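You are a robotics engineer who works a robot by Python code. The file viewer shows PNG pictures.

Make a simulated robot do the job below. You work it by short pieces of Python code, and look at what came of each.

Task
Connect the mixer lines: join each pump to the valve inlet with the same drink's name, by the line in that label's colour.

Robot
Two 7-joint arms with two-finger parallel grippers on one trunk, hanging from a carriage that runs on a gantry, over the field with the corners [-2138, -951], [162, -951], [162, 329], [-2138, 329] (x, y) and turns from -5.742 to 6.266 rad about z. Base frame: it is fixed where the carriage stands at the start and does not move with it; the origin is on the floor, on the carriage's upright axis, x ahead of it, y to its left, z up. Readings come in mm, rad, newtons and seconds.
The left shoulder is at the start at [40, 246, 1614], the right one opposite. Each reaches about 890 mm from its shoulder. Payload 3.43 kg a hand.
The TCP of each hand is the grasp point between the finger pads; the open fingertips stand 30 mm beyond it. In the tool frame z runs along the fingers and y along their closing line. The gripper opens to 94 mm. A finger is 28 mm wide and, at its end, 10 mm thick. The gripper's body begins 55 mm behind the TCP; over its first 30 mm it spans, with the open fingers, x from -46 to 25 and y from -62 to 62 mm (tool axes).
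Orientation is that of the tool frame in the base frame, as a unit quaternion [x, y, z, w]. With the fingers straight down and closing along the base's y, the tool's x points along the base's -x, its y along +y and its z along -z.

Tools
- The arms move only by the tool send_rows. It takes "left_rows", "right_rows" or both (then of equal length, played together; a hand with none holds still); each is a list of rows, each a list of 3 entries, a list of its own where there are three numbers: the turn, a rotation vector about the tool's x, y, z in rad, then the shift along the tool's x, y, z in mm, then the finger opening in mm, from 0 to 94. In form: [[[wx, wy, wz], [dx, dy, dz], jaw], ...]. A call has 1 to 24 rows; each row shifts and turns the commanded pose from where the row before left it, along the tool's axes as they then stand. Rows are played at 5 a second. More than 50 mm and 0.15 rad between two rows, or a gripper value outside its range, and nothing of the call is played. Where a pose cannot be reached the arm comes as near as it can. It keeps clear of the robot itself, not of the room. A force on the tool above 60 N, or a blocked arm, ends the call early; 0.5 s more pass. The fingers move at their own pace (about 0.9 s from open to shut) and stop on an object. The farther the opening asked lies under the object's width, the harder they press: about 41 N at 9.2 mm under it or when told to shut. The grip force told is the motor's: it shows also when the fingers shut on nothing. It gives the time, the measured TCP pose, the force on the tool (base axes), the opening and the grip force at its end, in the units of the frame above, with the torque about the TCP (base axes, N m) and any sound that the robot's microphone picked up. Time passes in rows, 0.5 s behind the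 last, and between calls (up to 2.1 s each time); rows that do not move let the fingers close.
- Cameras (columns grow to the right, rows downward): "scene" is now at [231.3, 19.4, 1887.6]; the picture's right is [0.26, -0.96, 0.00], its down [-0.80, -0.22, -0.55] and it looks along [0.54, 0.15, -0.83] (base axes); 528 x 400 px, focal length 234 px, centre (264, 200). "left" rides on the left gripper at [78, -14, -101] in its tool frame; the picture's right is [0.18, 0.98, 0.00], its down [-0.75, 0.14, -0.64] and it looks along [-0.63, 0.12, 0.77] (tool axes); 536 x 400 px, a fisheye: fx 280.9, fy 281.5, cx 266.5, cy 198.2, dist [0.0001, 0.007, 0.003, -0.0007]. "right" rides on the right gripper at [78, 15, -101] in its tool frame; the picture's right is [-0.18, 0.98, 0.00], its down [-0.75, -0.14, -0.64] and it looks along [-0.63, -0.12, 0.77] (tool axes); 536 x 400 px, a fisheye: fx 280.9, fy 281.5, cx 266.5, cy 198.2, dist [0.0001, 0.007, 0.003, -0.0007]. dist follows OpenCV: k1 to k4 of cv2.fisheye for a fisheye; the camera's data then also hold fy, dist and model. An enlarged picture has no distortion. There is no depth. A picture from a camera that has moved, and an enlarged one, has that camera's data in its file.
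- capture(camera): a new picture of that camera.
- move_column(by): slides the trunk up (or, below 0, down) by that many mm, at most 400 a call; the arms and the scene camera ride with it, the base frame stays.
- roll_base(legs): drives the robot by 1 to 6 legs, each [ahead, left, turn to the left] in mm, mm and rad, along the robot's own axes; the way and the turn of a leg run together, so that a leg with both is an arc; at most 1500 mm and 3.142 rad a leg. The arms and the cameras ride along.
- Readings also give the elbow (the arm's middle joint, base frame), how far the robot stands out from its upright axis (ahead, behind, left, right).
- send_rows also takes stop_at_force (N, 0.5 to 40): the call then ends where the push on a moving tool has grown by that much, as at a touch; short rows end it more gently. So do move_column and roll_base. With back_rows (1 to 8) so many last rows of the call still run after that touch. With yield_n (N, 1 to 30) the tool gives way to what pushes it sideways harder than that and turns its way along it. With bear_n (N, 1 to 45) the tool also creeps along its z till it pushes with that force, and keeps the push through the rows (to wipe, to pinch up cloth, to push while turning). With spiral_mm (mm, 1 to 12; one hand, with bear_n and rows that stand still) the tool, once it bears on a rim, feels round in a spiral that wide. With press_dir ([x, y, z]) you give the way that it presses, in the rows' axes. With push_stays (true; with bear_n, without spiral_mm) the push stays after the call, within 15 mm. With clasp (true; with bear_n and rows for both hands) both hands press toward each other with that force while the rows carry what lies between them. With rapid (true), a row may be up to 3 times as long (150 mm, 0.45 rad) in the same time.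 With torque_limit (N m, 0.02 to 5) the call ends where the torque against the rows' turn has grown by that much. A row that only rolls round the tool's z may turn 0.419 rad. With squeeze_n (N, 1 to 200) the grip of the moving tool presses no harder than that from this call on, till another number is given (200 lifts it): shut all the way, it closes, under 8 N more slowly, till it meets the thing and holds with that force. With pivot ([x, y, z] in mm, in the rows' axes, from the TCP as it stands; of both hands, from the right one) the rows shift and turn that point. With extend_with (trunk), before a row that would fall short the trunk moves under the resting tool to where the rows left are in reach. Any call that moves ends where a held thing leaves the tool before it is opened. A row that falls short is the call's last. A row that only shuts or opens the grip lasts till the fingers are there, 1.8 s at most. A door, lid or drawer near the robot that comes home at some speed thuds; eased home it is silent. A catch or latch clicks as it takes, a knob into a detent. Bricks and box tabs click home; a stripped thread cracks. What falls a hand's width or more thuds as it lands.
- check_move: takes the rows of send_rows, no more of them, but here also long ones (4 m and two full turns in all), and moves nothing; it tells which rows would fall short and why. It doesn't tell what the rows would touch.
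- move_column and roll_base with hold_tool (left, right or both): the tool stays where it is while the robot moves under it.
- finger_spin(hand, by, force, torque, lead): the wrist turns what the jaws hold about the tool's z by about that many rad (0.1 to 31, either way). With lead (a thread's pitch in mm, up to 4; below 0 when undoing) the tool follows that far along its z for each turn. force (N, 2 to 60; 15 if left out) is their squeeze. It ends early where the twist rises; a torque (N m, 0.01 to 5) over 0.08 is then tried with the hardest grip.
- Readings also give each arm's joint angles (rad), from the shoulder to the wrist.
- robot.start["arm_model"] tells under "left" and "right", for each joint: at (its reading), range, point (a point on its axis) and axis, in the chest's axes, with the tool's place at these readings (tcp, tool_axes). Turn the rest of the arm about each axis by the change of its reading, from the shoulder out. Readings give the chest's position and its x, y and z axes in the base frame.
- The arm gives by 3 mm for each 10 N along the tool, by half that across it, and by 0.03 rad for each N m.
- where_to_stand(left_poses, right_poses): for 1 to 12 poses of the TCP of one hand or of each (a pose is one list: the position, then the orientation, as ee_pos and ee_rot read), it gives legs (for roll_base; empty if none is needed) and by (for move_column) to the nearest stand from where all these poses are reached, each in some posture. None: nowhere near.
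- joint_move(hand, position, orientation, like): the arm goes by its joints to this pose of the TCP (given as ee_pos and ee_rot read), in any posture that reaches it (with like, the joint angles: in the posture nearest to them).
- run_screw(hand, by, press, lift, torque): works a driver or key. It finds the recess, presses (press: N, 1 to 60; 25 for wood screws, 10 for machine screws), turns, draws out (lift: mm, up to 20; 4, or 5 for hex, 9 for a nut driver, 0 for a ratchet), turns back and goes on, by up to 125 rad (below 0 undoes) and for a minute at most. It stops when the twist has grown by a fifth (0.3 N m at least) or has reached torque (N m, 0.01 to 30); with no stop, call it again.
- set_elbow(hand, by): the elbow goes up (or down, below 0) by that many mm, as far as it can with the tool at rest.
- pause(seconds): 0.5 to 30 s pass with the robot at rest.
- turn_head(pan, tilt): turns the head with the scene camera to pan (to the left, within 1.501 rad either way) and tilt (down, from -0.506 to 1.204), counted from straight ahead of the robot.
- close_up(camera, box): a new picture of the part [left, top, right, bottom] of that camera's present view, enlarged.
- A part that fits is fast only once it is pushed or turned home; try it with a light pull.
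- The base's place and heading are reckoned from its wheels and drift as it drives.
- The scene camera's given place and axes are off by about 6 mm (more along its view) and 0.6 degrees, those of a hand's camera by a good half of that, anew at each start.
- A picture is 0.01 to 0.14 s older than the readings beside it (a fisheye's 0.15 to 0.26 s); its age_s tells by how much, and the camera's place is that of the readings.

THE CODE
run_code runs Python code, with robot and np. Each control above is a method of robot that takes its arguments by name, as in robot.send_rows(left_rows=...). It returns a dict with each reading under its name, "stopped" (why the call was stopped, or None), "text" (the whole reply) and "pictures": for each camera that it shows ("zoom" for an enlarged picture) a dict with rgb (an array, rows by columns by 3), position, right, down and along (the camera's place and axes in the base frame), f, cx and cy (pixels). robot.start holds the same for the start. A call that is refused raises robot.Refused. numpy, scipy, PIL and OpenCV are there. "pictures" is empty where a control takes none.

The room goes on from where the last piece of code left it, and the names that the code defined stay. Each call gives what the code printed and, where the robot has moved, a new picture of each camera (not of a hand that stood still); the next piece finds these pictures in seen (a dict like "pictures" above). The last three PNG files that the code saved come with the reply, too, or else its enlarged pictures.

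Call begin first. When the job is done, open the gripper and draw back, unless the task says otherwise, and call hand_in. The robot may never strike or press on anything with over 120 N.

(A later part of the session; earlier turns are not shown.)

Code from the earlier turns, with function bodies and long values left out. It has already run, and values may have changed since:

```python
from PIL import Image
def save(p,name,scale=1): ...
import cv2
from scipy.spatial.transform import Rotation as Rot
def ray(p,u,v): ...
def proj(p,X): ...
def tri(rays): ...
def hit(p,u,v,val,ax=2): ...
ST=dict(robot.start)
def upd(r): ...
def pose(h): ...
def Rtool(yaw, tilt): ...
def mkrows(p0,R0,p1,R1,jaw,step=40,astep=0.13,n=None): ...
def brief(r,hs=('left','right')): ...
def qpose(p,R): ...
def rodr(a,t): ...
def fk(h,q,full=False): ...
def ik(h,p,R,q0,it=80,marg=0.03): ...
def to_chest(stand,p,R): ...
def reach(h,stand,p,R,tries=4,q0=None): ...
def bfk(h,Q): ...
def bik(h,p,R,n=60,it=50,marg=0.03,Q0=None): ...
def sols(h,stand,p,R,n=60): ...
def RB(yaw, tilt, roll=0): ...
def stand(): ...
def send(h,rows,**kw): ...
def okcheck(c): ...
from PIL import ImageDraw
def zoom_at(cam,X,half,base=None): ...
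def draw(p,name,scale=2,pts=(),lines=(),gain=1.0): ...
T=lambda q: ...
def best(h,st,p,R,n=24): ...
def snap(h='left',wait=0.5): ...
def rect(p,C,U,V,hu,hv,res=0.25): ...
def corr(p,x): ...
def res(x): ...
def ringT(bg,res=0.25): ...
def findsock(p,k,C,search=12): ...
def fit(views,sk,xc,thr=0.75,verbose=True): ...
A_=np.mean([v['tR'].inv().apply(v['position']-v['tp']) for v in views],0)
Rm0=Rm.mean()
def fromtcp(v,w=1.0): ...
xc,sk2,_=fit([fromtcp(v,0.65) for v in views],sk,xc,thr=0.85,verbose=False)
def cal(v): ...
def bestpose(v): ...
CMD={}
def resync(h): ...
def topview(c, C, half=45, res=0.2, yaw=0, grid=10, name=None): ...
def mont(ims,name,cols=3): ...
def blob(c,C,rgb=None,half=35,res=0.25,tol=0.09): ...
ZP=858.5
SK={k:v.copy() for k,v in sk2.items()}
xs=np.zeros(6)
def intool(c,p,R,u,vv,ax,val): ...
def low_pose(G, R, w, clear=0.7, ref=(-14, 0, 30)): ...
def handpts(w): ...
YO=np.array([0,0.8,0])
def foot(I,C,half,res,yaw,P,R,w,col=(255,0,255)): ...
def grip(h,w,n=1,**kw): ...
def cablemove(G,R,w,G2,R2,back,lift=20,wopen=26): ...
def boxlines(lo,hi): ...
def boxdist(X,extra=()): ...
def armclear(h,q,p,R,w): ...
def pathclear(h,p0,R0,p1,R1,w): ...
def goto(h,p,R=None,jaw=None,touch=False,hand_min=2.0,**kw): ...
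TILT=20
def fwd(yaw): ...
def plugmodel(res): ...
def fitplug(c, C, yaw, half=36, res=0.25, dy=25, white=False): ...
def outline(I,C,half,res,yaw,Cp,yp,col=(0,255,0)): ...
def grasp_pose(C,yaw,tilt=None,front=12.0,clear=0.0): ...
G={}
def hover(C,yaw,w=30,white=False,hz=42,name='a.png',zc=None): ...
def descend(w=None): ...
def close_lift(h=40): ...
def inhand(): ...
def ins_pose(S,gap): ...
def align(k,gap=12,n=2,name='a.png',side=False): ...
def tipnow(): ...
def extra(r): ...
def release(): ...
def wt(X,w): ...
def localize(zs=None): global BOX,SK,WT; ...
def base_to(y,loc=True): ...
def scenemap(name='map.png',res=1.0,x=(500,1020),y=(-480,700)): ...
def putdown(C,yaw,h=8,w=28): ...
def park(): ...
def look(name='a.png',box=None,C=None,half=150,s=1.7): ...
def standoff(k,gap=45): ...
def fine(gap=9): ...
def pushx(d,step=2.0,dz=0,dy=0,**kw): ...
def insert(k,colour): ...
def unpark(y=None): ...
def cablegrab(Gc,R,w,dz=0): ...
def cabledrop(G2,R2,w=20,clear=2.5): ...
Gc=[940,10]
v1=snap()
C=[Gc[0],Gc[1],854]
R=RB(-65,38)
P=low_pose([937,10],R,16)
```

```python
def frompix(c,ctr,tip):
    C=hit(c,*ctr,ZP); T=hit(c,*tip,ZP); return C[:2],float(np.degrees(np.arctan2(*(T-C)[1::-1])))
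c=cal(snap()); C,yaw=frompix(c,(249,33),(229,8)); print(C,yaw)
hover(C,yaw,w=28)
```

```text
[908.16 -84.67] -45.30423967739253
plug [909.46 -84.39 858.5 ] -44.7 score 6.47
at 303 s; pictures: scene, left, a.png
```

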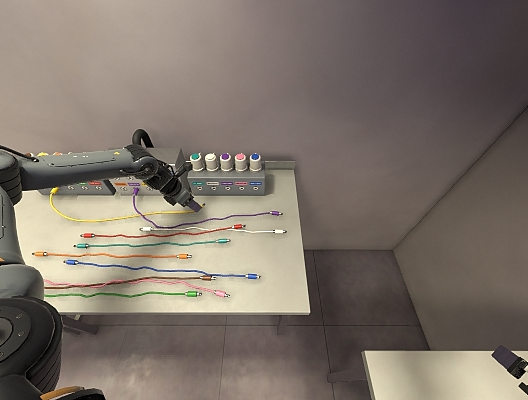

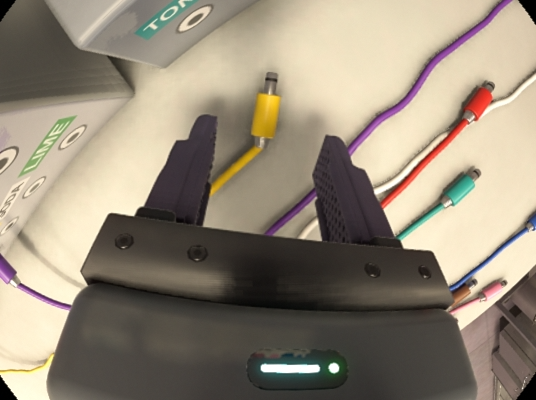

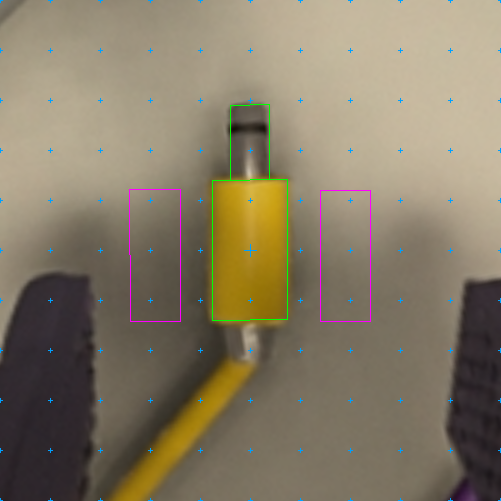

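```python
def standoff(k,gap=36):
    P,R=ins_pose(SK[k],gap); goto('left',P,R,step=20,quiet=True)
    v=snap(); c=cal(v); f=findsock(c,k,SK[k],search=8)
    if f and f[1]>0.75:
        X=hit(c,*f[0],SK[k][2]); print('socket seen: dx,dy',(X-SK[k])[:2],'score',round(f[1],2)); G['S']=SK[k]+0.7*(X-SK[k])
    else: print('socket not seen',f); G['S']=SK[k].copy()
    p,R=bestpose(v); Cw=p+R.apply(G['Ct'])
    outline(topview(c,Cw+[28,0,0],half=55,res=0.22,yaw=0),Cw+[28,0,0],55,0.22,0,Cw,np.degrees(R.apply(G['ax'])[1])).save('b.png')
descend(28); close_lift(15); inhand(); k='Vlemon'
goto('left',[895,10,910],RB(-50,TILT),step=20)
goto('left',[895,80,925],RB(-20,TILT),step=20)
standoff(k); look('a.png',C=[830,100,900],s=1.4)
```

```text
grip 28.3 0.1 F [0.3 1.  0.2] 
at grasp: err [-0.25 -0.07  0.32] F [0.7 0.  0.3]
grip 14.8 41.2 F [0.7 0.  1. ] 
left at [901.2 -76.5 898.4] err [-0.36  0.2  -0.12] ang 0.31 F [-0.4 -0.2 -0.1] w 14.8
left at [894.4   8.8 909.9] err [-0.6 -1.2 -0.1] ang 0.4 F [-0.4  0.3 -0.1] w 14.8
left at [896.2  78.8 925.5] err [ 1.2 -1.2  0.5] ang 0.29 F [ 0.1 -0.5 -0.6] w 14.8
socket seen: dx,dy [-0.3  -0.35] score 0.85
at 314 s; pictures: scene, left, b.png, a.png
```

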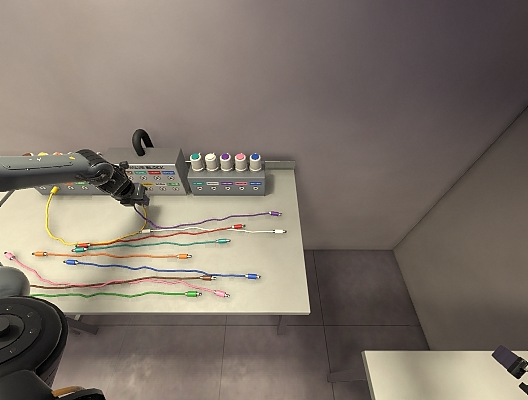

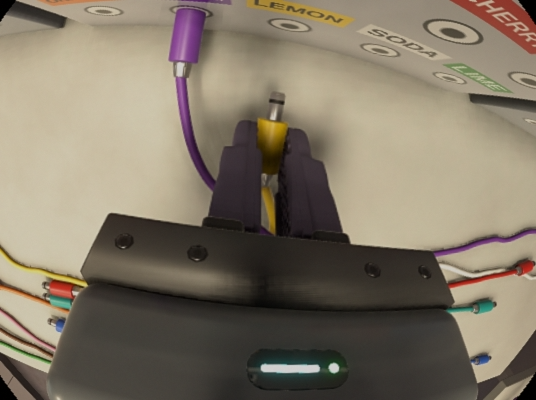

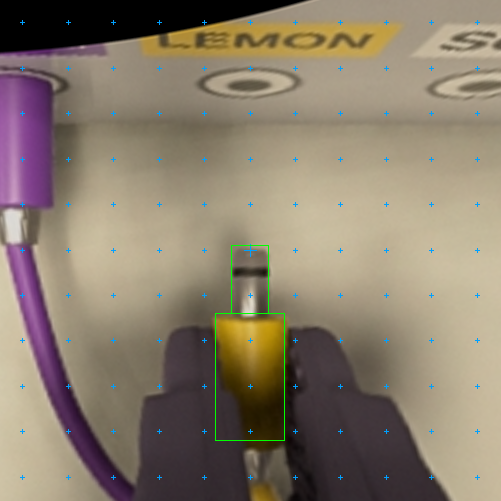

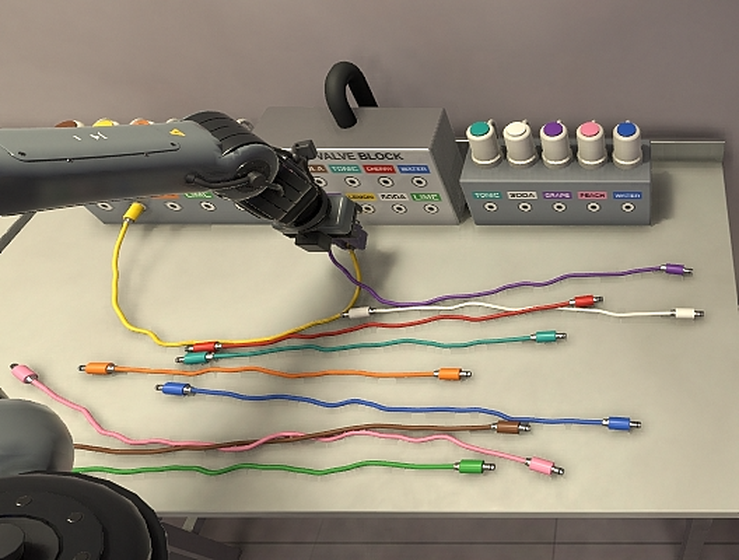

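```python
if insert(k,'yellow'): park(); base_to(-60); scenemap()
```

```text
clear at home [31.8  3.1 35.6] camera 8.7
fine [array([-0.6, -1.6]), array([-1.1,  0. ]), array([ 0.7, -0.6])]
depth [4.69 0.59 0.47] F [0.7 1.4 0. ] w 14.8 ['stopped in row 9 (left hand): the force on the tool changed ']
depth [12.35  1.77 -1.07] F [-11.6  -0.3   4.8] w 14.8 []
depth [15.15  1.65 -0.87] F [-7.8 -0.5  4.6] w 14.8 []
depth [16.15  1.14  0.52] F [-9.5 -0.1  7. ] w 14.8 ['heard: snap']
depth [16.19  0.95  0.73] F [0.9 1.7 1.6] w 14.8 []
depth [16.14  0.98  0.73] F [4.1 1.7 1.1] w 14.8 []
depth [16.14  1.04  0.73] F [1.6 1.8 1.6] w 14.8 []
grip 27.5 0.1 F [-1.1  0.   0.3] 
DONE Vlemon 3
base [159.3, -58.3, -0.798] None
localized 23 [ 0.18 -0.33] -0.0 med 0.1
at 336 s; pictures: scene, right, left, b.png, map.png
```

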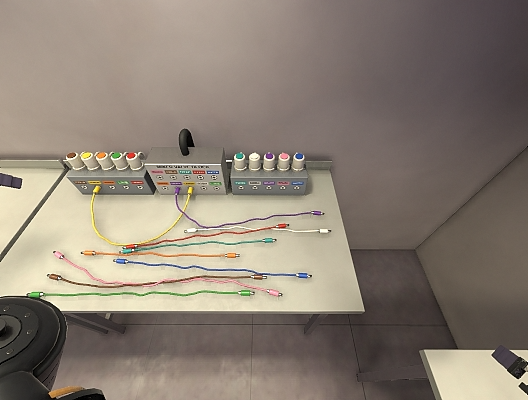

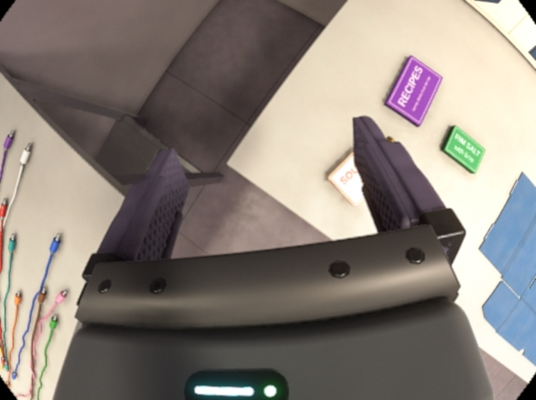

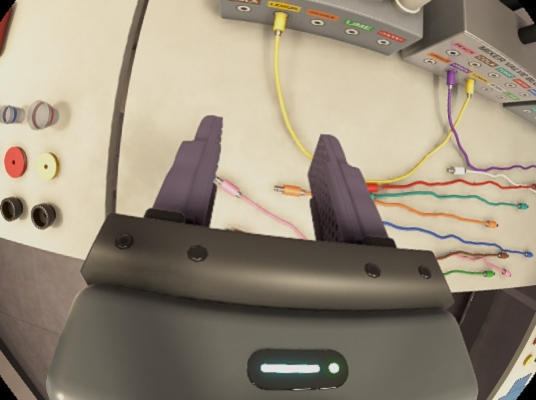

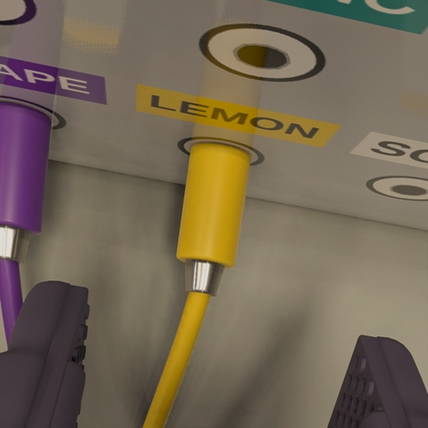

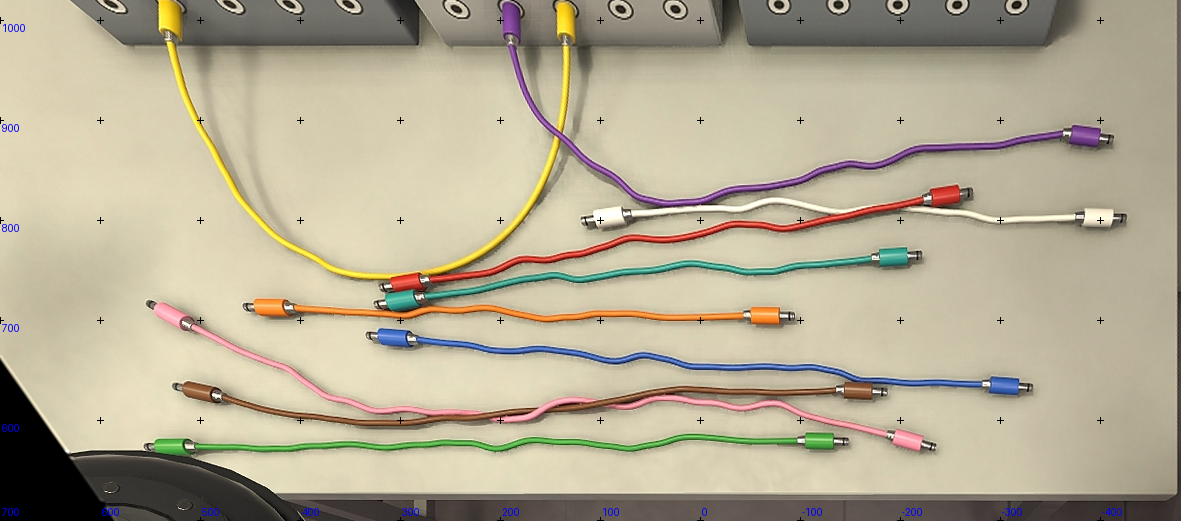

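```python
def grasp_pose(C,yaw,tilt=None,front=11.2,clear=0.0):
    tilt=tilt or TILT; R=RB(yaw,tilt); f=fwd(yaw)
    P=np.array([C[0],C[1],0])+f*(front-R.apply([14,0,30])@f)-R.apply(YO); P[2]=850.3+clear-R.apply([-14,0,30])[2]; return P,R
unpark(); hover([802,92],100,w=22,white=True)
```

```text
posture [1.283, 1.913, -1.339, 2.094, -1.295, -0.227, -0.59] None
plug [802.32  89.5  858.5 ] 97.4 score 7.82
at 344 s; pictures: scene, left, a.png
```

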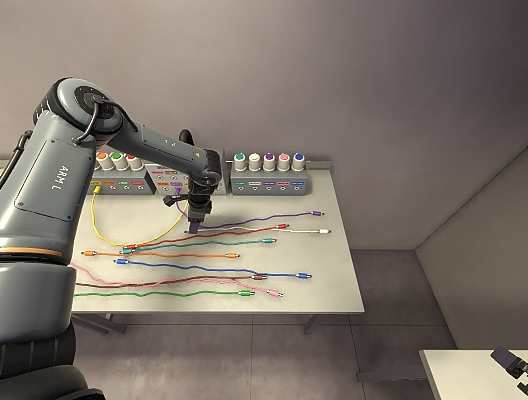

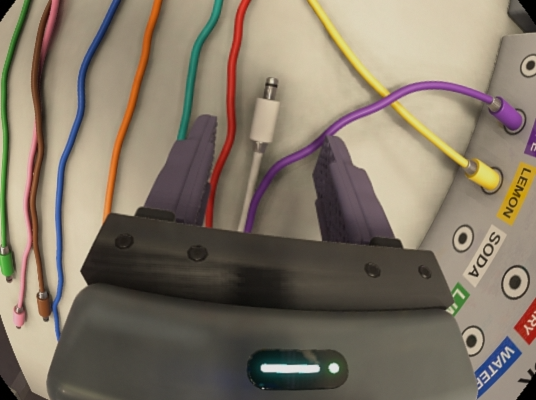

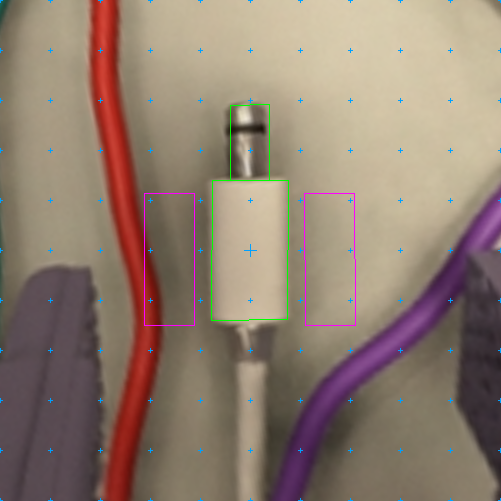

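```python
def shiftG(right=0,ahead=0,dyaw=0):
    f=fwd(G['yaw']); G['C']=G['C']+np.array([f[1],-f[0],0])*right+f*ahead; G['yaw']+=dyaw
def checkgrip(name='b.png'):
    v=snap(); c=cal(v); p,R=bestpose(v); Cw=p+R.apply(G['Ct']); ax=R.apply(G['ax']); yw=np.degrees(np.arctan2(ax[1],ax[0]))
    I=outline(topview(c,Cw,half=40,yaw=yw),Cw,40,0.2,yw,Cw,yw); I.save(name); return I
shiftG(0.7,0,1); descend(20); close_lift(30); inhand(); checkgrip()
look('a.png',C=[830,0,900],s=1.4)
```

```text
grip 20.4 0.0 F [-0.1 -0.7  0.7] 
Traceback (most recent call last):
  File "code66", line 7, in <module>
    shiftG(0.7,0,1); descend(20); close_lift(30); inhand(); checkgrip()
                     ~~~~~~~^^^^
  File "code38", line 6, in descend
    goto('left',P+[0,0,3],R,step=6,stop_at_force=4,quiet=True)
    ~~~~^^^^^^^^^^^^^^^^^^^^^^^^^^^^^^^^^^^^^^^^^^^^^^^^^^^^^^
  File "code36", line 28, in goto
    r=_goto0(h,p,R,jaw,**kw); F=np.linalg.norm(r[h+'_contact_force'])
  File "code24", line 17, in goto
    raise RuntimeError('check: '+c['text'])
RuntimeError: check: left hand would fall short: row 1, 2, 3 (row 1: joint 1 at its end (1 is at the shoulder); short by 4.0 mm and 0.0 rad; another posture of the arm reaches the last pose; with extend_with the robot looks for a place from which the rows are in reach)
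at 345 s; pictures: scene, left
```

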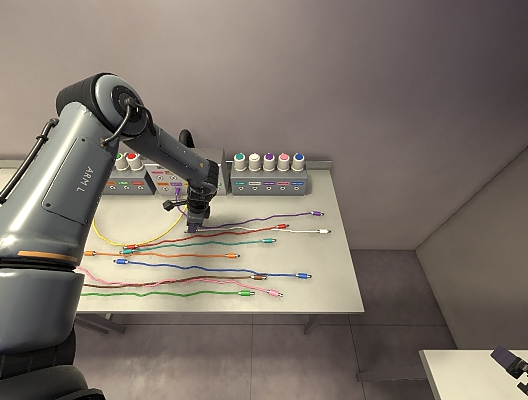

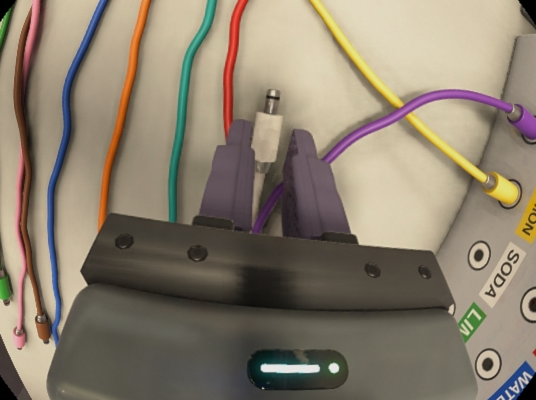

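```python
print(ST['left_joint angles'],ST['left_elbow'])
goto('left',CMD['left'][0]+[0,0,130])
r=upd(robot.move_column(by=90,hold_tool='left')); print(r['left_joint angles'],r['left_elbow'],r['chest position']); resync('left'); resync('right')
for st in [(159,0,-0.8,1425),(159,0,-0.6,1400)]:
    print(st,'ins',[round(float(best('left',st,[952,y,921],RB(0,20))[1]),2) for y in(-100,-50,0,150,300,400,500)])
    for yaw in(90,-90):
        print('   ',yaw,[[round(float(best('left',st,[x,y,883],RB(yaw,20))[1]),2) for y in(-200,-100,100,300)] for x in(570,750,880)])
```

```text
[-1.166, 2.361, 0.059, 1.597, -0.712, 0.286, 1.599] [694.9, 79.5, 1403.3]
left at [ 802.3   79.5 1034.1] err [-1.92  1.81  0.96] ang 0.21 F [-0.3  0.7 -0.6] w 20.4
[-1.016, 2.306, 0.056, 1.67, -0.836, 0.279, 1.545] [689.3, 106.2, 1517.3] [157.0, -59.0, 1423.9]
(159, 0, -0.8, 1425) ins [0.62, 0.67, 0.71, 0.8, 0.97, 0.75, -1.0]
    90 [[0.27, 0.31, 0.36, 0.53], [0.49, 0.3, 0.32, 0.57], [-1.0, 0.15, 0.47, 0.51]]
    -90 [[0.82, 0.64, 0.47, 0.63], [0.81, 0.87, 0.78, 0.69], [0.39, 0.76, 0.71, 0.62]]
(159, 0, -0.6, 1400) ins [0.4, 0.58, 0.75, 0.71, 0.81, 0.67, -1.0]
    90 [[0.24, 0.3, 0.26, 0.45], [0.3, 0.28, 0.22, 0.43], [-1.0, -1.0, 0.58, 0.6]]
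    -90 [[0.74, 0.69, 0.47, 0.56], [0.74, 0.77, 0.76, 0.5], [-1.0, 0.48, 0.63, 0.48]]
at 349 s; pictures: scene, right, left
```

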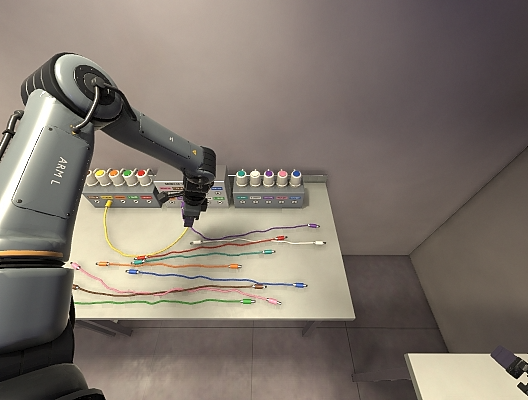

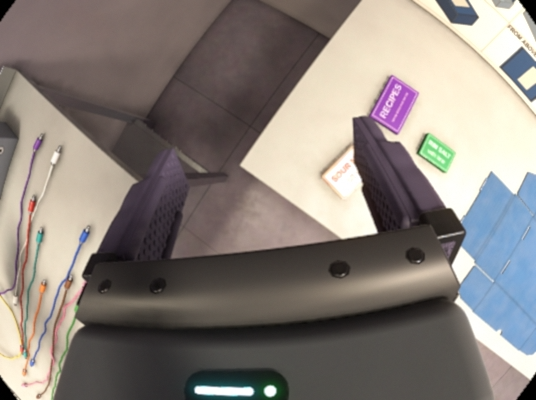

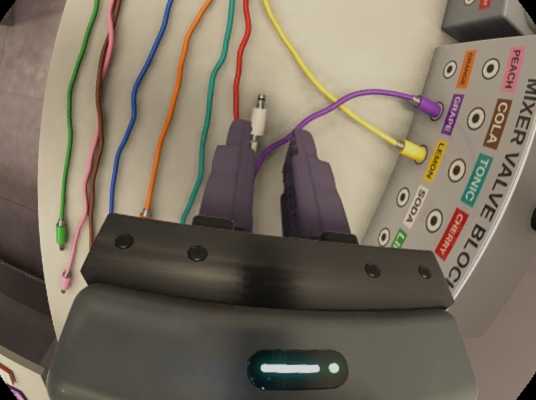

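```python
def posture(P,R):
    s=stand(); Q,m,El=sols('left',s,P,R,n=100)
    c=[(0.6*abs(x[2]+1.5)+0.3*abs(x[0]-1.0)+2*max(0,x[1]-1.2)-2*min(m[i],0.45),i) for i,x in enumerate(Q) if x[0]>0.2 and x[2]<0]
    like=Q[min(c)[1]]
    for t in range(2):
        r=upd(robot.joint_move(hand='left',position=list(map(float,P)),orientation=list(map(float,R.as_quat())),like=list(map(float,like)))); resync('left')
        if r['stopped']: raise RuntimeError(r['stopped'])
        if np.abs(np.array(r['left_joint angles'])-like).max()<0.6: break
    print('posture',r['left_joint angles'])
def hover(C,yaw,w=28,white=False,hz=42,name='a.png',zc=None,jm=True):
    P,R=grasp_pose(C,yaw); p0=CMD['left'][0]
    if np.linalg.norm((P-p0)[:2])>80 or ST['left_joint angles'][0]<0:
        if p0[2]<1040: goto('left',[min(p0[0],880),p0[1],1060],quiet=True)
        T=np.array([min(P[0],840),P[1],1060])
        if jm: posture(T,R)
        else: goto('left',T,R,quiet=True)
    goto('left',P+[0,0,hz]-fwd(yaw)*12,R,jaw=56,quiet=True,squeeze_n=200)
    v=snap(); c=cal(v); Cp,yp,s=fitplug(c,[C[0],C[1],zc or ZP],yaw,white=white); P,R=grasp_pose(Cp,yp)
    print('plug',Cp,round(yp,1),'score',round(s,2),ST['left_joint angles']); G.update(C=Cp,yaw=yp,w=w,view=c)
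    I=topview(c,Cp,half=50,res=0.2,yaw=yp); outline(I,Cp,50,0.2,yp,Cp,yp); foot(I,Cp,50,0.2,yp,P,R,w); I.save(name)
goto('left',[800,80,1070],quiet=True); base_to(0)
hover([802,90],98,w=20,white=True)
```

```text
base [159.9, 1.7, -0.8] None
localized 15 [ 0.03 -0.19] -0.0 med 0.08
posture [1.782, 1.073, -2.26, 1.555, -1.412, 0.049, 1.384]
plug [801.81  89.37 858.5 ] 97.8 score 7.35 [1.377, 0.887, -2.169, 1.23, -1.159, 0.037, 1.339]
at 359 s; pictures: scene, right, left, a.png
```

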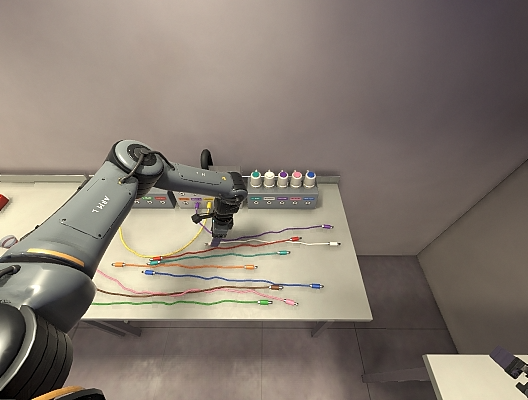

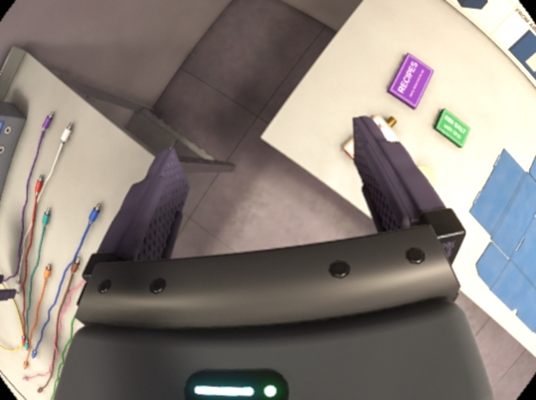

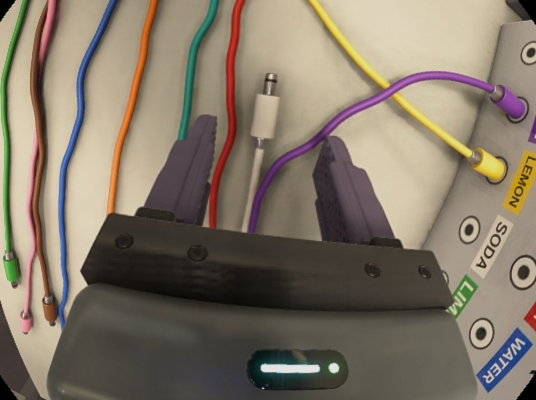

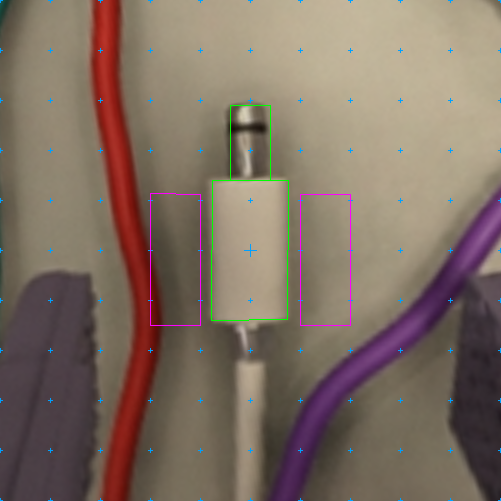

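```python
shiftG(0.5,0,0.7); descend(20); close_lift(40); inhand(); checkgrip()
look('a.png',C=[830,0,900],s=1.4,half=130)
```

```text
grip 20.2 0.1 F [-0.4 -0.5 -0.4] 
STOPPED stopped in row 2 (left hand): the force on the tool changed by as much as was asked; the commanded pose now lies on the row's line, as far along as the tool got
at grasp: err [-0.03  0.7   4.57] F [-1.1  0.3  2.3]
grip 14.2 41.1 F [-0.7 -0.6  3. ] 
left at [802.9  76.4 928.1] err [-0.5 -2.   0.3] ang 0.5 F [ 0.7 -0.2  0.3] w 14.1
at 367 s; pictures: scene, left, b.png, a.png
```

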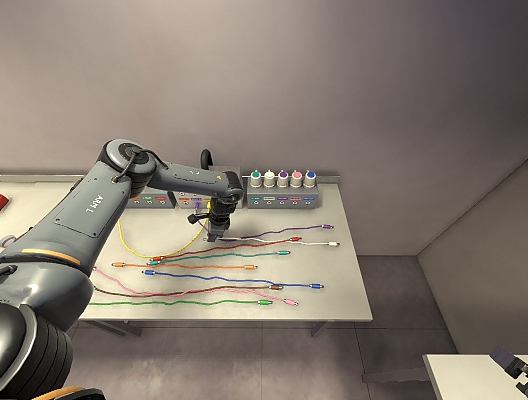

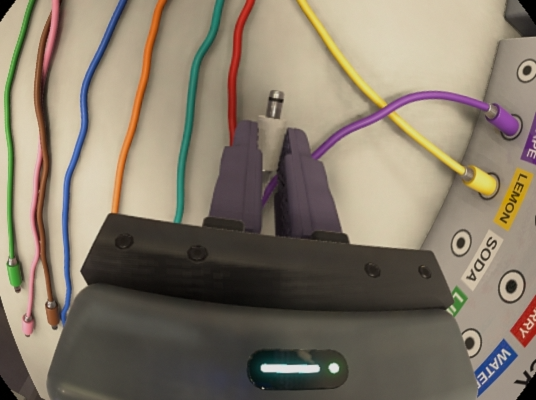

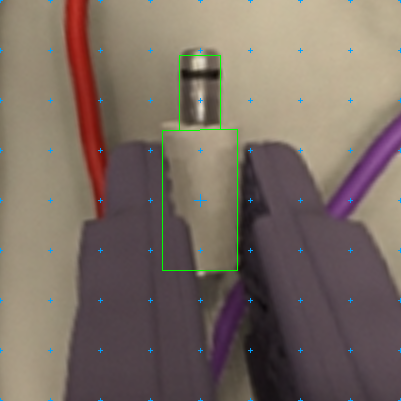

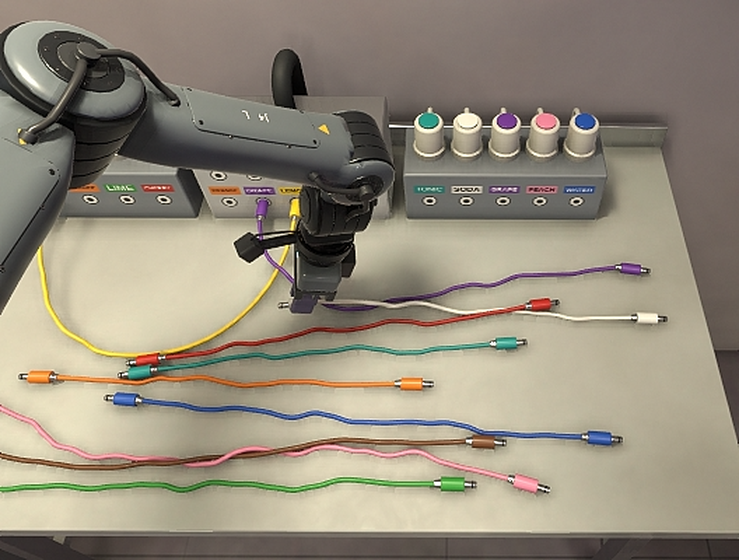

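```python
def setdown(C,yaw,w=28):
    R=RB(yaw,TILT); P=np.array([C[0],C[1],ZP+0.8])-R.apply(G['Ct'])
    goto('left',P+[0,0,25],R,step=20,quiet=True); goto('left',P,R,step=6,stop_at_force=3,touch=True,quiet=True)
    grip('left',w,n=2); goto('left',P+[0,0,40],R,quiet=True)
setdown([872,55],65)
hover([872,55],65,w=28,white=True)
```

```text
grip 28.0 0.0 F [0.6 0.2 0.3] 
plug [869.28  58.34 858.5 ] 68.7 score 7.86 [1.333, 0.834, -2.066, 1.112, -1.127, -0.133, 0.731]
at 373 s; pictures: scene, left, a.png
```

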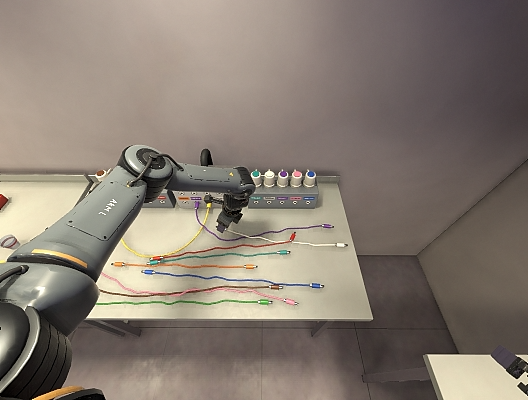

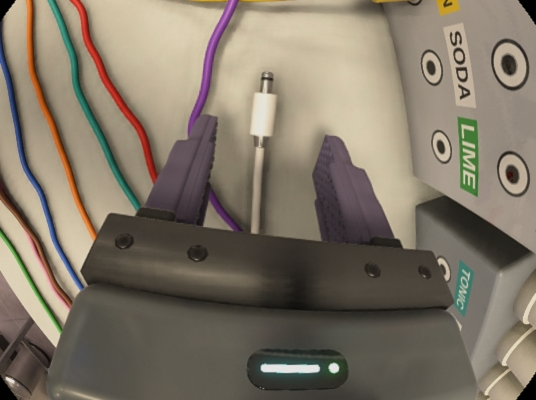

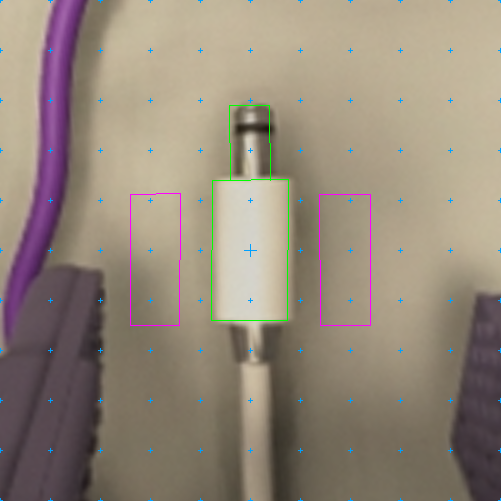

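```python
def descend(w=None):
    w=w or G['w']; P,R=grasp_pose(G['C'],G['yaw'])
    grip('left',w,squeeze_n=200)
    goto('left',P+[0,0,22],R,quiet=True)
    goto('left',P+[0,0,7],R,step=6,stop_at_force=4,quiet=True)
    v=snap(); p,Rr=bestpose(v); e=P+[0,0,7]-p
    Rc=CMD['left'][1]; dR=(Rr.inv()*R).as_rotvec()
    r=goto('left',CMD['left'][0]+0.8*e+[0,0,-7],Rc*Rot.from_rotvec(0.7*dR),step=3,stop_at_force=3,touch=True,K=0,quiet=True)
    v=snap(); p,Rr=bestpose(v); e=p-P
    if e[2]>0.9 and not r['stopped'] and ST['left_contact_force'][2]<1.8:
        goto('left',CMD['left'][0]-[0,0,e[2]],step=3,stop_at_force=3,touch=True,K=0,quiet=True); v=snap(); p,Rr=bestpose(v); e=p-P
    print('at grasp: err',e,'F',np.array(ST['left_contact_force'])); G['vg']=v
    if e[2]>2: raise RuntimeError('finger rests on something')
shiftG(0.6); descend(28); close_lift(30); inhand(); k='Vsoda'
goto('left',[880,60,925],RB(25,TILT),step=20)
standoff(k); look('a.png',C=[830,-50,900],s=1.4,half=130)
```

```text
grip 28.2 0.1 F [ 0.4 -0.7  0.5] 
at grasp: err [-0.67  0.58 -0.29] F [0.  0.5 0.2]
grip 14.2 40.7 F [ 0.5 -0.4  0.7] 
left at [863.   47.9 914.5] err [-1.41  0.91  0.92] ang 0.43 F [ 1.1 -0.6 -1. ] w 14.2
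left at [878.2  60.7 923.4] err [-1.8  0.7 -1.6] ang 0.35 F [-0.2  0.3  1. ] w 14.3
socket seen: dx,dy [-0.14 -0.43] score 0.89
at 383 s; pictures: scene, left, b.png, a.png
```

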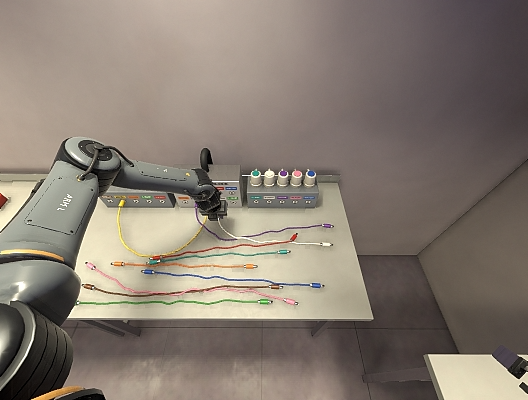

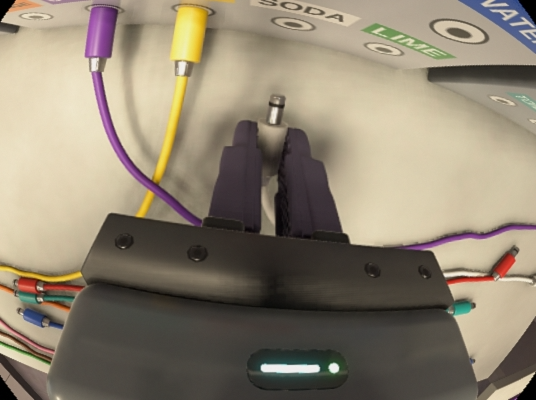

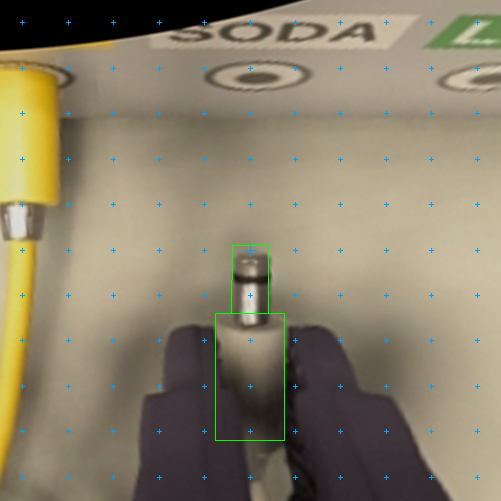

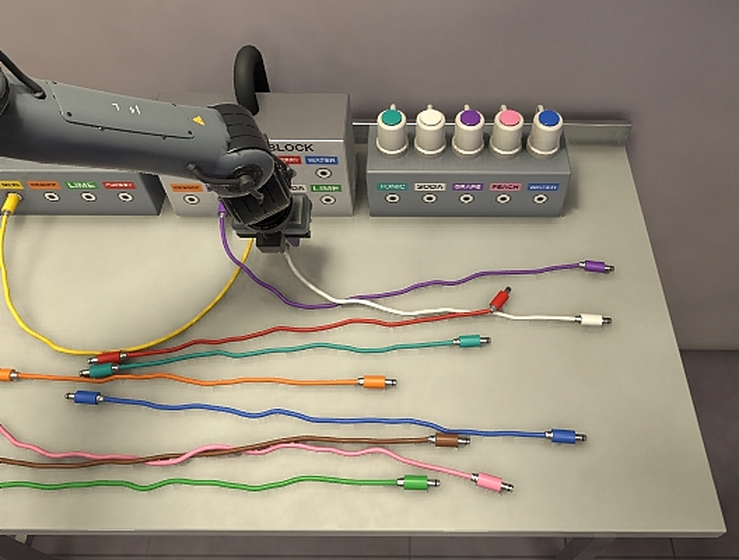

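```python
ims=[]
for v in (G['view'],G['vg'],G['vc']):
    ims.append(outline(topview(cal(v),G['C'],half=36,yaw=G['yaw']),G['C'],36,0.2,G['yaw'],G['C'],G['yaw']))
mont(ims,'a.png')
z=robot.close_up(camera='left',box=[225,80,325,190])['pictures']['zoom']; draw(z,'b.png',1.3,gain=1.3)
```

```text
at 383 s; pictures: a.png, b.png
```

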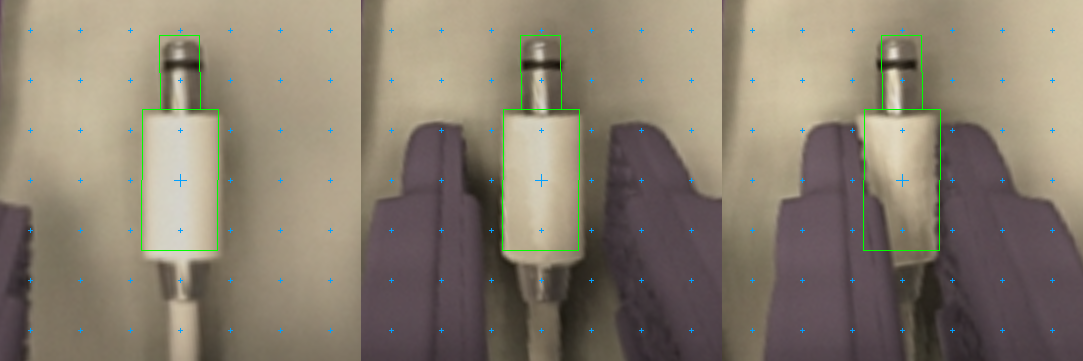

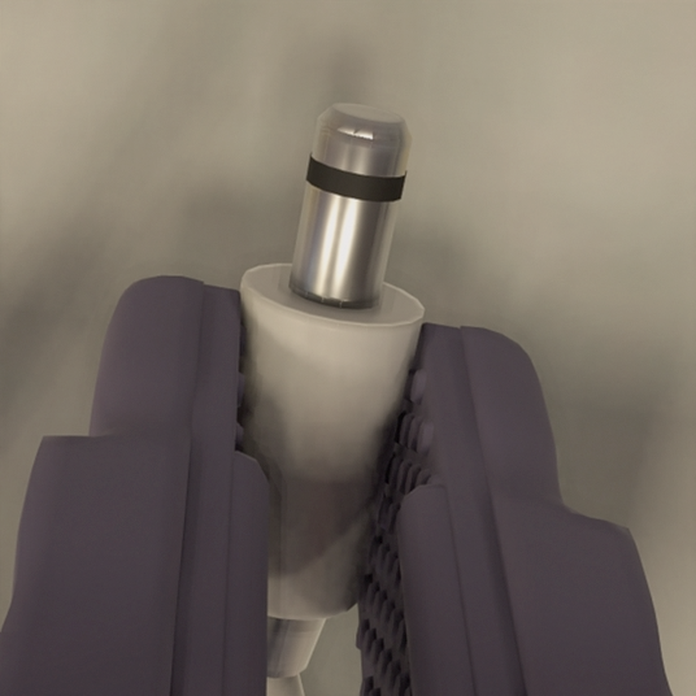

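```python
from scipy.ndimage import map_coordinates as mc
from scipy.optimize import minimize
def toolcam(z,v):
    # zoom picture z in tool axes, with the mount calibration
    q=dict(z); A=Rm0.as_matrix(); q['position']=A_.copy(); q['right'],q['down'],q['along']=A.T; return corr(q,xc)
def plugcurves(x,C0,ax0,camp):
    ds,dl,pit,yw,dh=x; up0=np.cross(ax0,[0,1,0]); up0*=-np.sign(up0[2]); lat=np.array([0,1.,0])
    a=np.radians(pit); ax=ax0*np.cos(a)+up0*np.sin(a); ax=ax+lat*np.radians(yw); ax/=np.linalg.norm(ax)
    piv=C0-5*ax0+ds*ax0+dl*lat+dh*up0; C=piv+5*ax
    up=camp-(C+20*ax); up-=ax*(up@ax); up/=np.linalg.norm(up); la=np.cross(up,ax)
    def arc(s,r,m,n=17): t=np.radians(np.linspace(-m,m,n))[:,None]; return C+s*ax+r*(np.cos(t)*up+np.sin(t)*la)
    def line(s0,s1,r,n=8): return C+np.linspace(s0,s1,n)[:,None]*ax+r*la
    cur=[arc(PM['o1'],4.15,72),arc(PM['o2'],4.15,72),arc(14,7.5,78,25),line(15.5,22,3.9),line(15.5,22,-3.9)]
    return cur,C,ax
PM=dict(o1=23.2,o2=25.2)
def fitinhand(name='b.png',show=True):
    z=robot.close_up(camera='left',box=[228,80,322,174])['pictures']['zoom']; c=toolcam(z,None)
    lab=cv2.GaussianBlur(cv2.cvtColor(z['rgb'],cv2.COLOR_RGB2LAB).astype(np.float32),(0,0),1.3); lab[...,0]=80*np.log(lab[...,0]+15); lab[...,1:]*=2
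    gx=cv2.Sobel(lab,cv2.CV_32F,1,0)/8; gy=cv2.Sobel(lab,cv2.CV_32F,0,1)/8
    C0,ax0=G['Ct0'],G['ax0']
    def sc(x):
        cur,_,_=plugcurves(x,C0,ax0,c['position']); s=0
        for X,w in zip(cur,(1,1,1.6,.4,.4)):
            q=proj(c,X); t=np.gradient(q,axis=0); t/=np.linalg.norm(t,axis=1,keepdims=True); m1=q[:,0:1].astype(np.float32); m2=q[:,1:2].astype(np.float32)
            g=cv2.remap(gx,m1,m2,cv2.INTER_LINEAR)[:,0]*(-t[:,1:2])+cv2.remap(gy,m1,m2,cv2.INTER_LINEAR)[:,0]*t[:,0:1]
            s+=w*np.sqrt(np.linalg.norm(g,axis=1)+0.2).mean()
        return -s
    cand=sorted((sc([ds,0,p,0,0]),ds,p) for ds in np.arange(-3,3.1,0.2) for p in range(-16,25,2))[:6]; out=[]
    for _,ds,p in cand:
        r=minimize(lambda y:sc([y[0],y[1],y[2]*6,y[3]*3,0])+0.02*y[3]**2,[ds,0,p/6,0],method='Nelder-Mead',options=dict(initial_simplex=np.array([ds,0,p/6,0])+np.vstack([np.zeros(4),0.25*np.eye(4)]),maxfev=150)); out.append((r.fun,r.x))
    f,y=min(out,key=lambda t:t[0]); x=[y[0],y[1],y[2]*6,y[3]*3,0]; cur,C,ax=plugcurves(x,C0,ax0,c['position'])
    print('in hand: along %.1f side %.1f pitch %.1f yaw %.1f score %.2f'%(*x[:4],-f))
    if show:
        im=Image.fromarray(np.clip(255*(z['rgb']/255.)**(1/1.3),0,255).astype(np.uint8)); d=ImageDraw.Draw(im)
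        for X in cur:
            for u,v in proj(c,X): d.point((u,v),fill=(0,255,255)); d.point((u+1,v),fill=(0,255,255))
        im.save(name)
    return x,C,ax
_inh=inhand
def inhand():
    _inh(); G['Ct0']=G['Ct'].copy(); G['ax0']=G['ax'].copy()
inhand(); fitinhand()
```

```text
in hand: along -2.2 side 0.1 pitch 6.0 yaw 0.6 score 12.81
at 383 s; pictures: b.png
```

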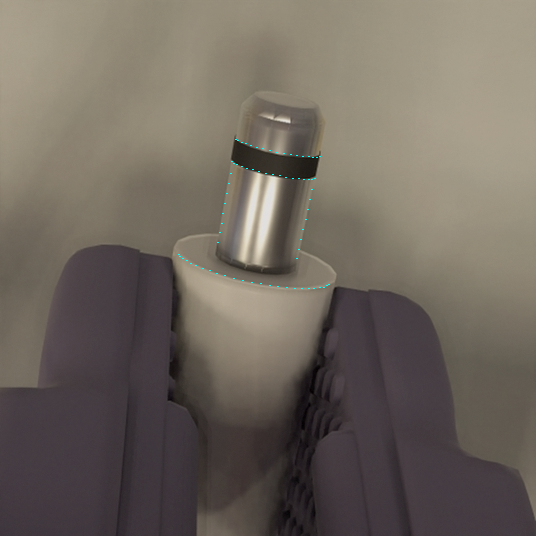

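```python
x,C,ax=fitinhand(); z=robot.close_up(camera='left',box=[228,80,322,174])['pictures']['zoom']; c=toolcam(z,None)
d=c['position']-(C+14*ax); print(c['position'],C,ax,np.degrees(np.arcsin(d@ax/np.linalg.norm(d))),np.linalg.norm(d),z['f'])
goto('left',[880,60,935],RB(-50,TILT),step=20)
fitinhand('b.png')
v=snap(); p,R=bestpose(v); Cw=p+R.apply(G['Ct']); aw=R.apply(G['ax'])
zz=corr(zoom_at('scene',Cw,22),xs); draw(zz,'a.png',1.5,pts=[Cw+aw*s for s in(-22,14,29)])
```

```text
in hand: along -2.2 side 0.1 pitch 5.9 yaw 0.5 score 12.86
[  75.71  -14.9  -103.14] [ 1.09  0.54 25.85] [0.97 0.01 0.24] 10.908953976659916 146.53591160874456 1462.1
left at [880.8  61.2 934.5] err [ 0.8  1.2 -0.5] ang 0.27 F [-0.1  0.  -1. ] w 14.3
in hand: along -2.2 side -0.1 pitch 5.9 yaw 0.4 score 12.46
at 388 s; pictures: scene, left, b.png, a.png
```

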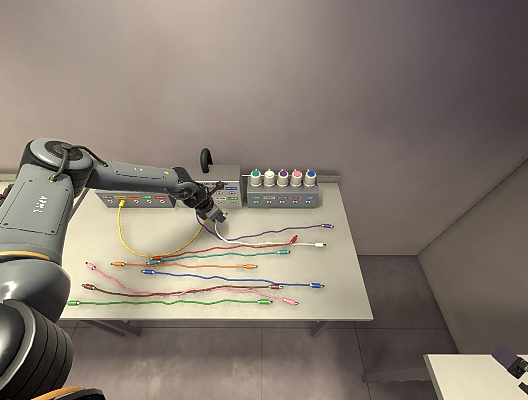

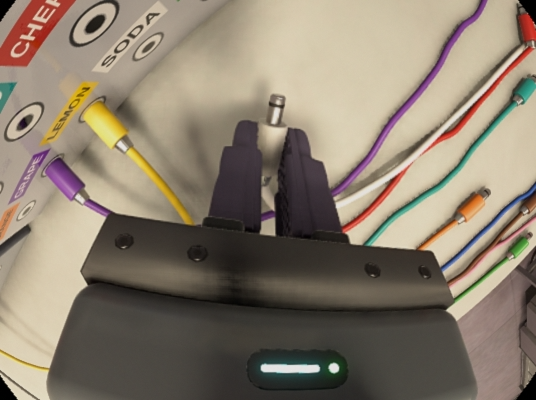

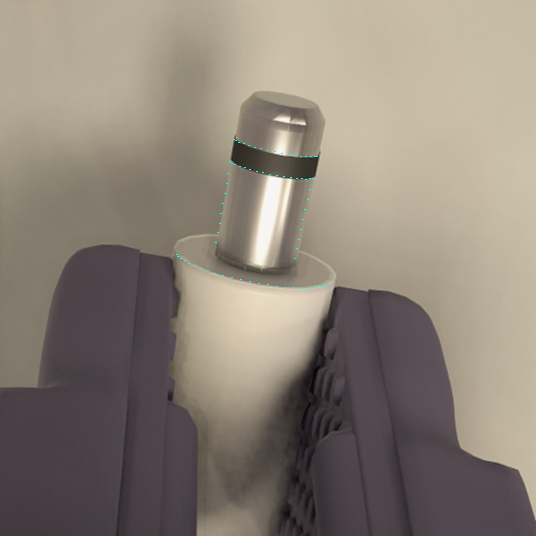

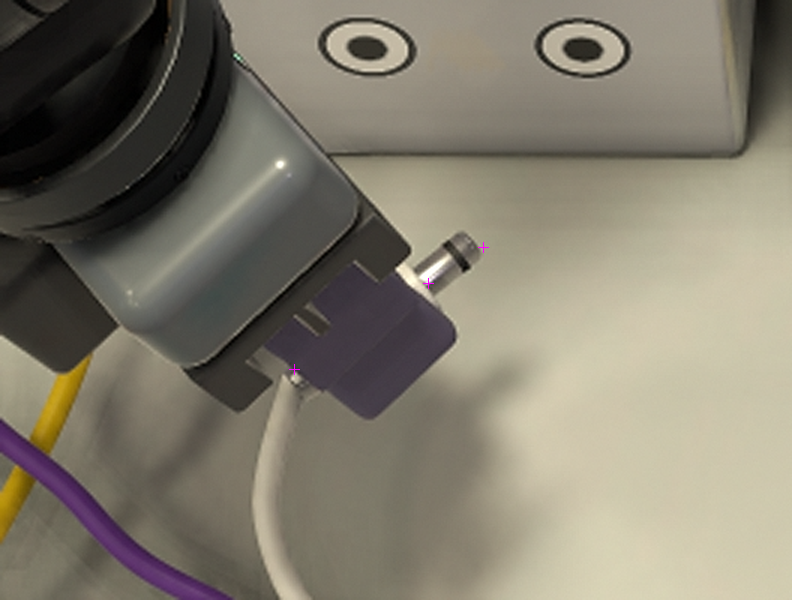

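```python
PM=dict(o1=23.2,o2=25.2,rb=8.0,rn=4.1)
def plugcurves(x,C0,ax0,camp):
    ds,dl,pit,yw,dh=x; up0=np.cross(ax0,[0,1,0]); up0*=-np.sign(up0[2]); lat=np.array([0,1.,0])
    a=np.radians(pit); ax=ax0*np.cos(a)+up0*np.sin(a); ax=ax+lat*np.radians(yw); ax/=np.linalg.norm(ax)
    piv=C0-3*ax0+ds*ax0+dl*lat+dh*up0; C=piv+3*ax
    up=camp-(C+20*ax); up-=ax*(up@ax); up/=np.linalg.norm(up); la=np.cross(up,ax)
    def arc(s,r,m0,m1,n=17): t=np.radians(np.linspace(m0,m1,n))[:,None]; return C+s*ax+r*(np.cos(t)*up+np.sin(t)*la)
    def line(s0,s1,r,n=8): return C+np.linspace(s0,s1,n)[:,None]*ax+r*la
    rb,rn=PM['rb'],PM['rn']
    cur=[arc(PM['o1'],rn+.1,-75,75),arc(PM['o2'],rn+.1,-75,75),arc(14,rb,-80,80,25),line(15.5,22,rn),line(15.5,22,-rn)]
    return cur+[arc(14,rb,105,143,6),arc(14,rb,-143,-105,6)],C,ax
z=robot.close_up(camera='left',box=[228,80,322,174])['pictures']['zoom']; c=toolcam(z,None)
def edgefun(z,c):
    lab=cv2.GaussianBlur(cv2.cvtColor(z['rgb'],cv2.COLOR_RGB2LAB).astype(np.float32),(0,0),1.3); lab[...,0]=80*np.log(lab[...,0]+15); lab[...,1:]*=2
    gx=cv2.Sobel(lab,cv2.CV_32F,1,0)/8; gy=cv2.Sobel(lab,cv2.CV_32F,0,1)/8
    def sc(x,W=(1,1,1.6,.4,.4)):
        cur,_,_=plugcurves(x,G['Ct0'],G['ax0'],c['position']); s=0
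        for X,w in zip(cur,W):
            q=proj(c,X); t=np.gradient(q,axis=0); t/=np.linalg.norm(t,axis=1,keepdims=True); m1=q[:,0:1].astype(np.float32); m2=q[:,1:2].astype(np.float32)
            g=cv2.remap(gx,m1,m2,cv2.INTER_LINEAR)[:,0]*(-t[:,1:2])+cv2.remap(gy,m1,m2,cv2.INTER_LINEAR)[:,0]*t[:,0:1]
            s+=w*np.sqrt(np.linalg.norm(g,axis=1)+0.2).mean()
        return -s
    return sc
sc=edgefun(z,c)
def f(y):
    PM.update(o1=y[4],o2=y[5],rb=y[6],rn=y[7]); return sc([y[0],y[1],y[2]*6,y[3]*3,0],(1,1,1.6,.4,.4,.6,.6))
y0=np.array([-0.9,0,11.3/6,0.1,22.8,24.8,8,4.0]); 
for _ in range(3):
    r=minimize(f,y0,method='Nelder-Mead',options=dict(initial_simplex=y0+np.vstack([np.zeros(8),0.15*np.eye(8)]),maxfev=900)); y0=r.x
f(y0); print(y0,y0[2]*6,r.fun,PM); fitinhand()
```

```text
[-0.65 -0.12  2.11  0.06 22.54 24.4   8.1   3.78] 12.645997834550075 -14.881504053996284 {'o1': np.float64(22.536294873747615), 'o2': np.float64(24.404115430373757), 'rb': np.float64(8.096004495775894), 'rn': np.float64(3.781107477269839)}
in hand: along -0.7 side -0.1 pitch 12.6 yaw 0.2 score 14.00
at 388 s; pictures: b.png
```

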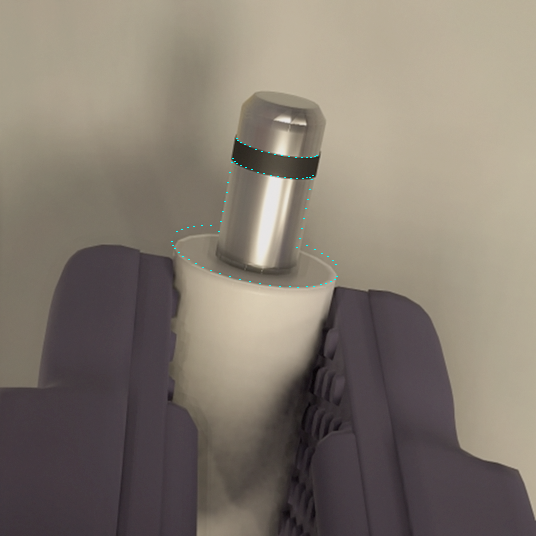

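```python
zpitched=z; Gp=dict(G)
goto('left',[880,45,925],RB(20,TILT),step=20,quiet=True)
setdown([895,45],20)
hover([895,45],20,w=28,white=True,name='a.png')
```

```text
STOPPED stopped in row 5 (left hand): the force on the tool changed by as much as was asked; the commanded pose now lies on the row's line, as far along as the tool got
grip 28.3 0.0 F [0.2 0.1 0.1] 
plug [903.15  43.41 858.5 ] 17.9 score 1.36 [1.257, 1.063, -1.916, 1.365, -0.901, -0.372, -0.105]
at 396 s; pictures: scene, left, a.png
```

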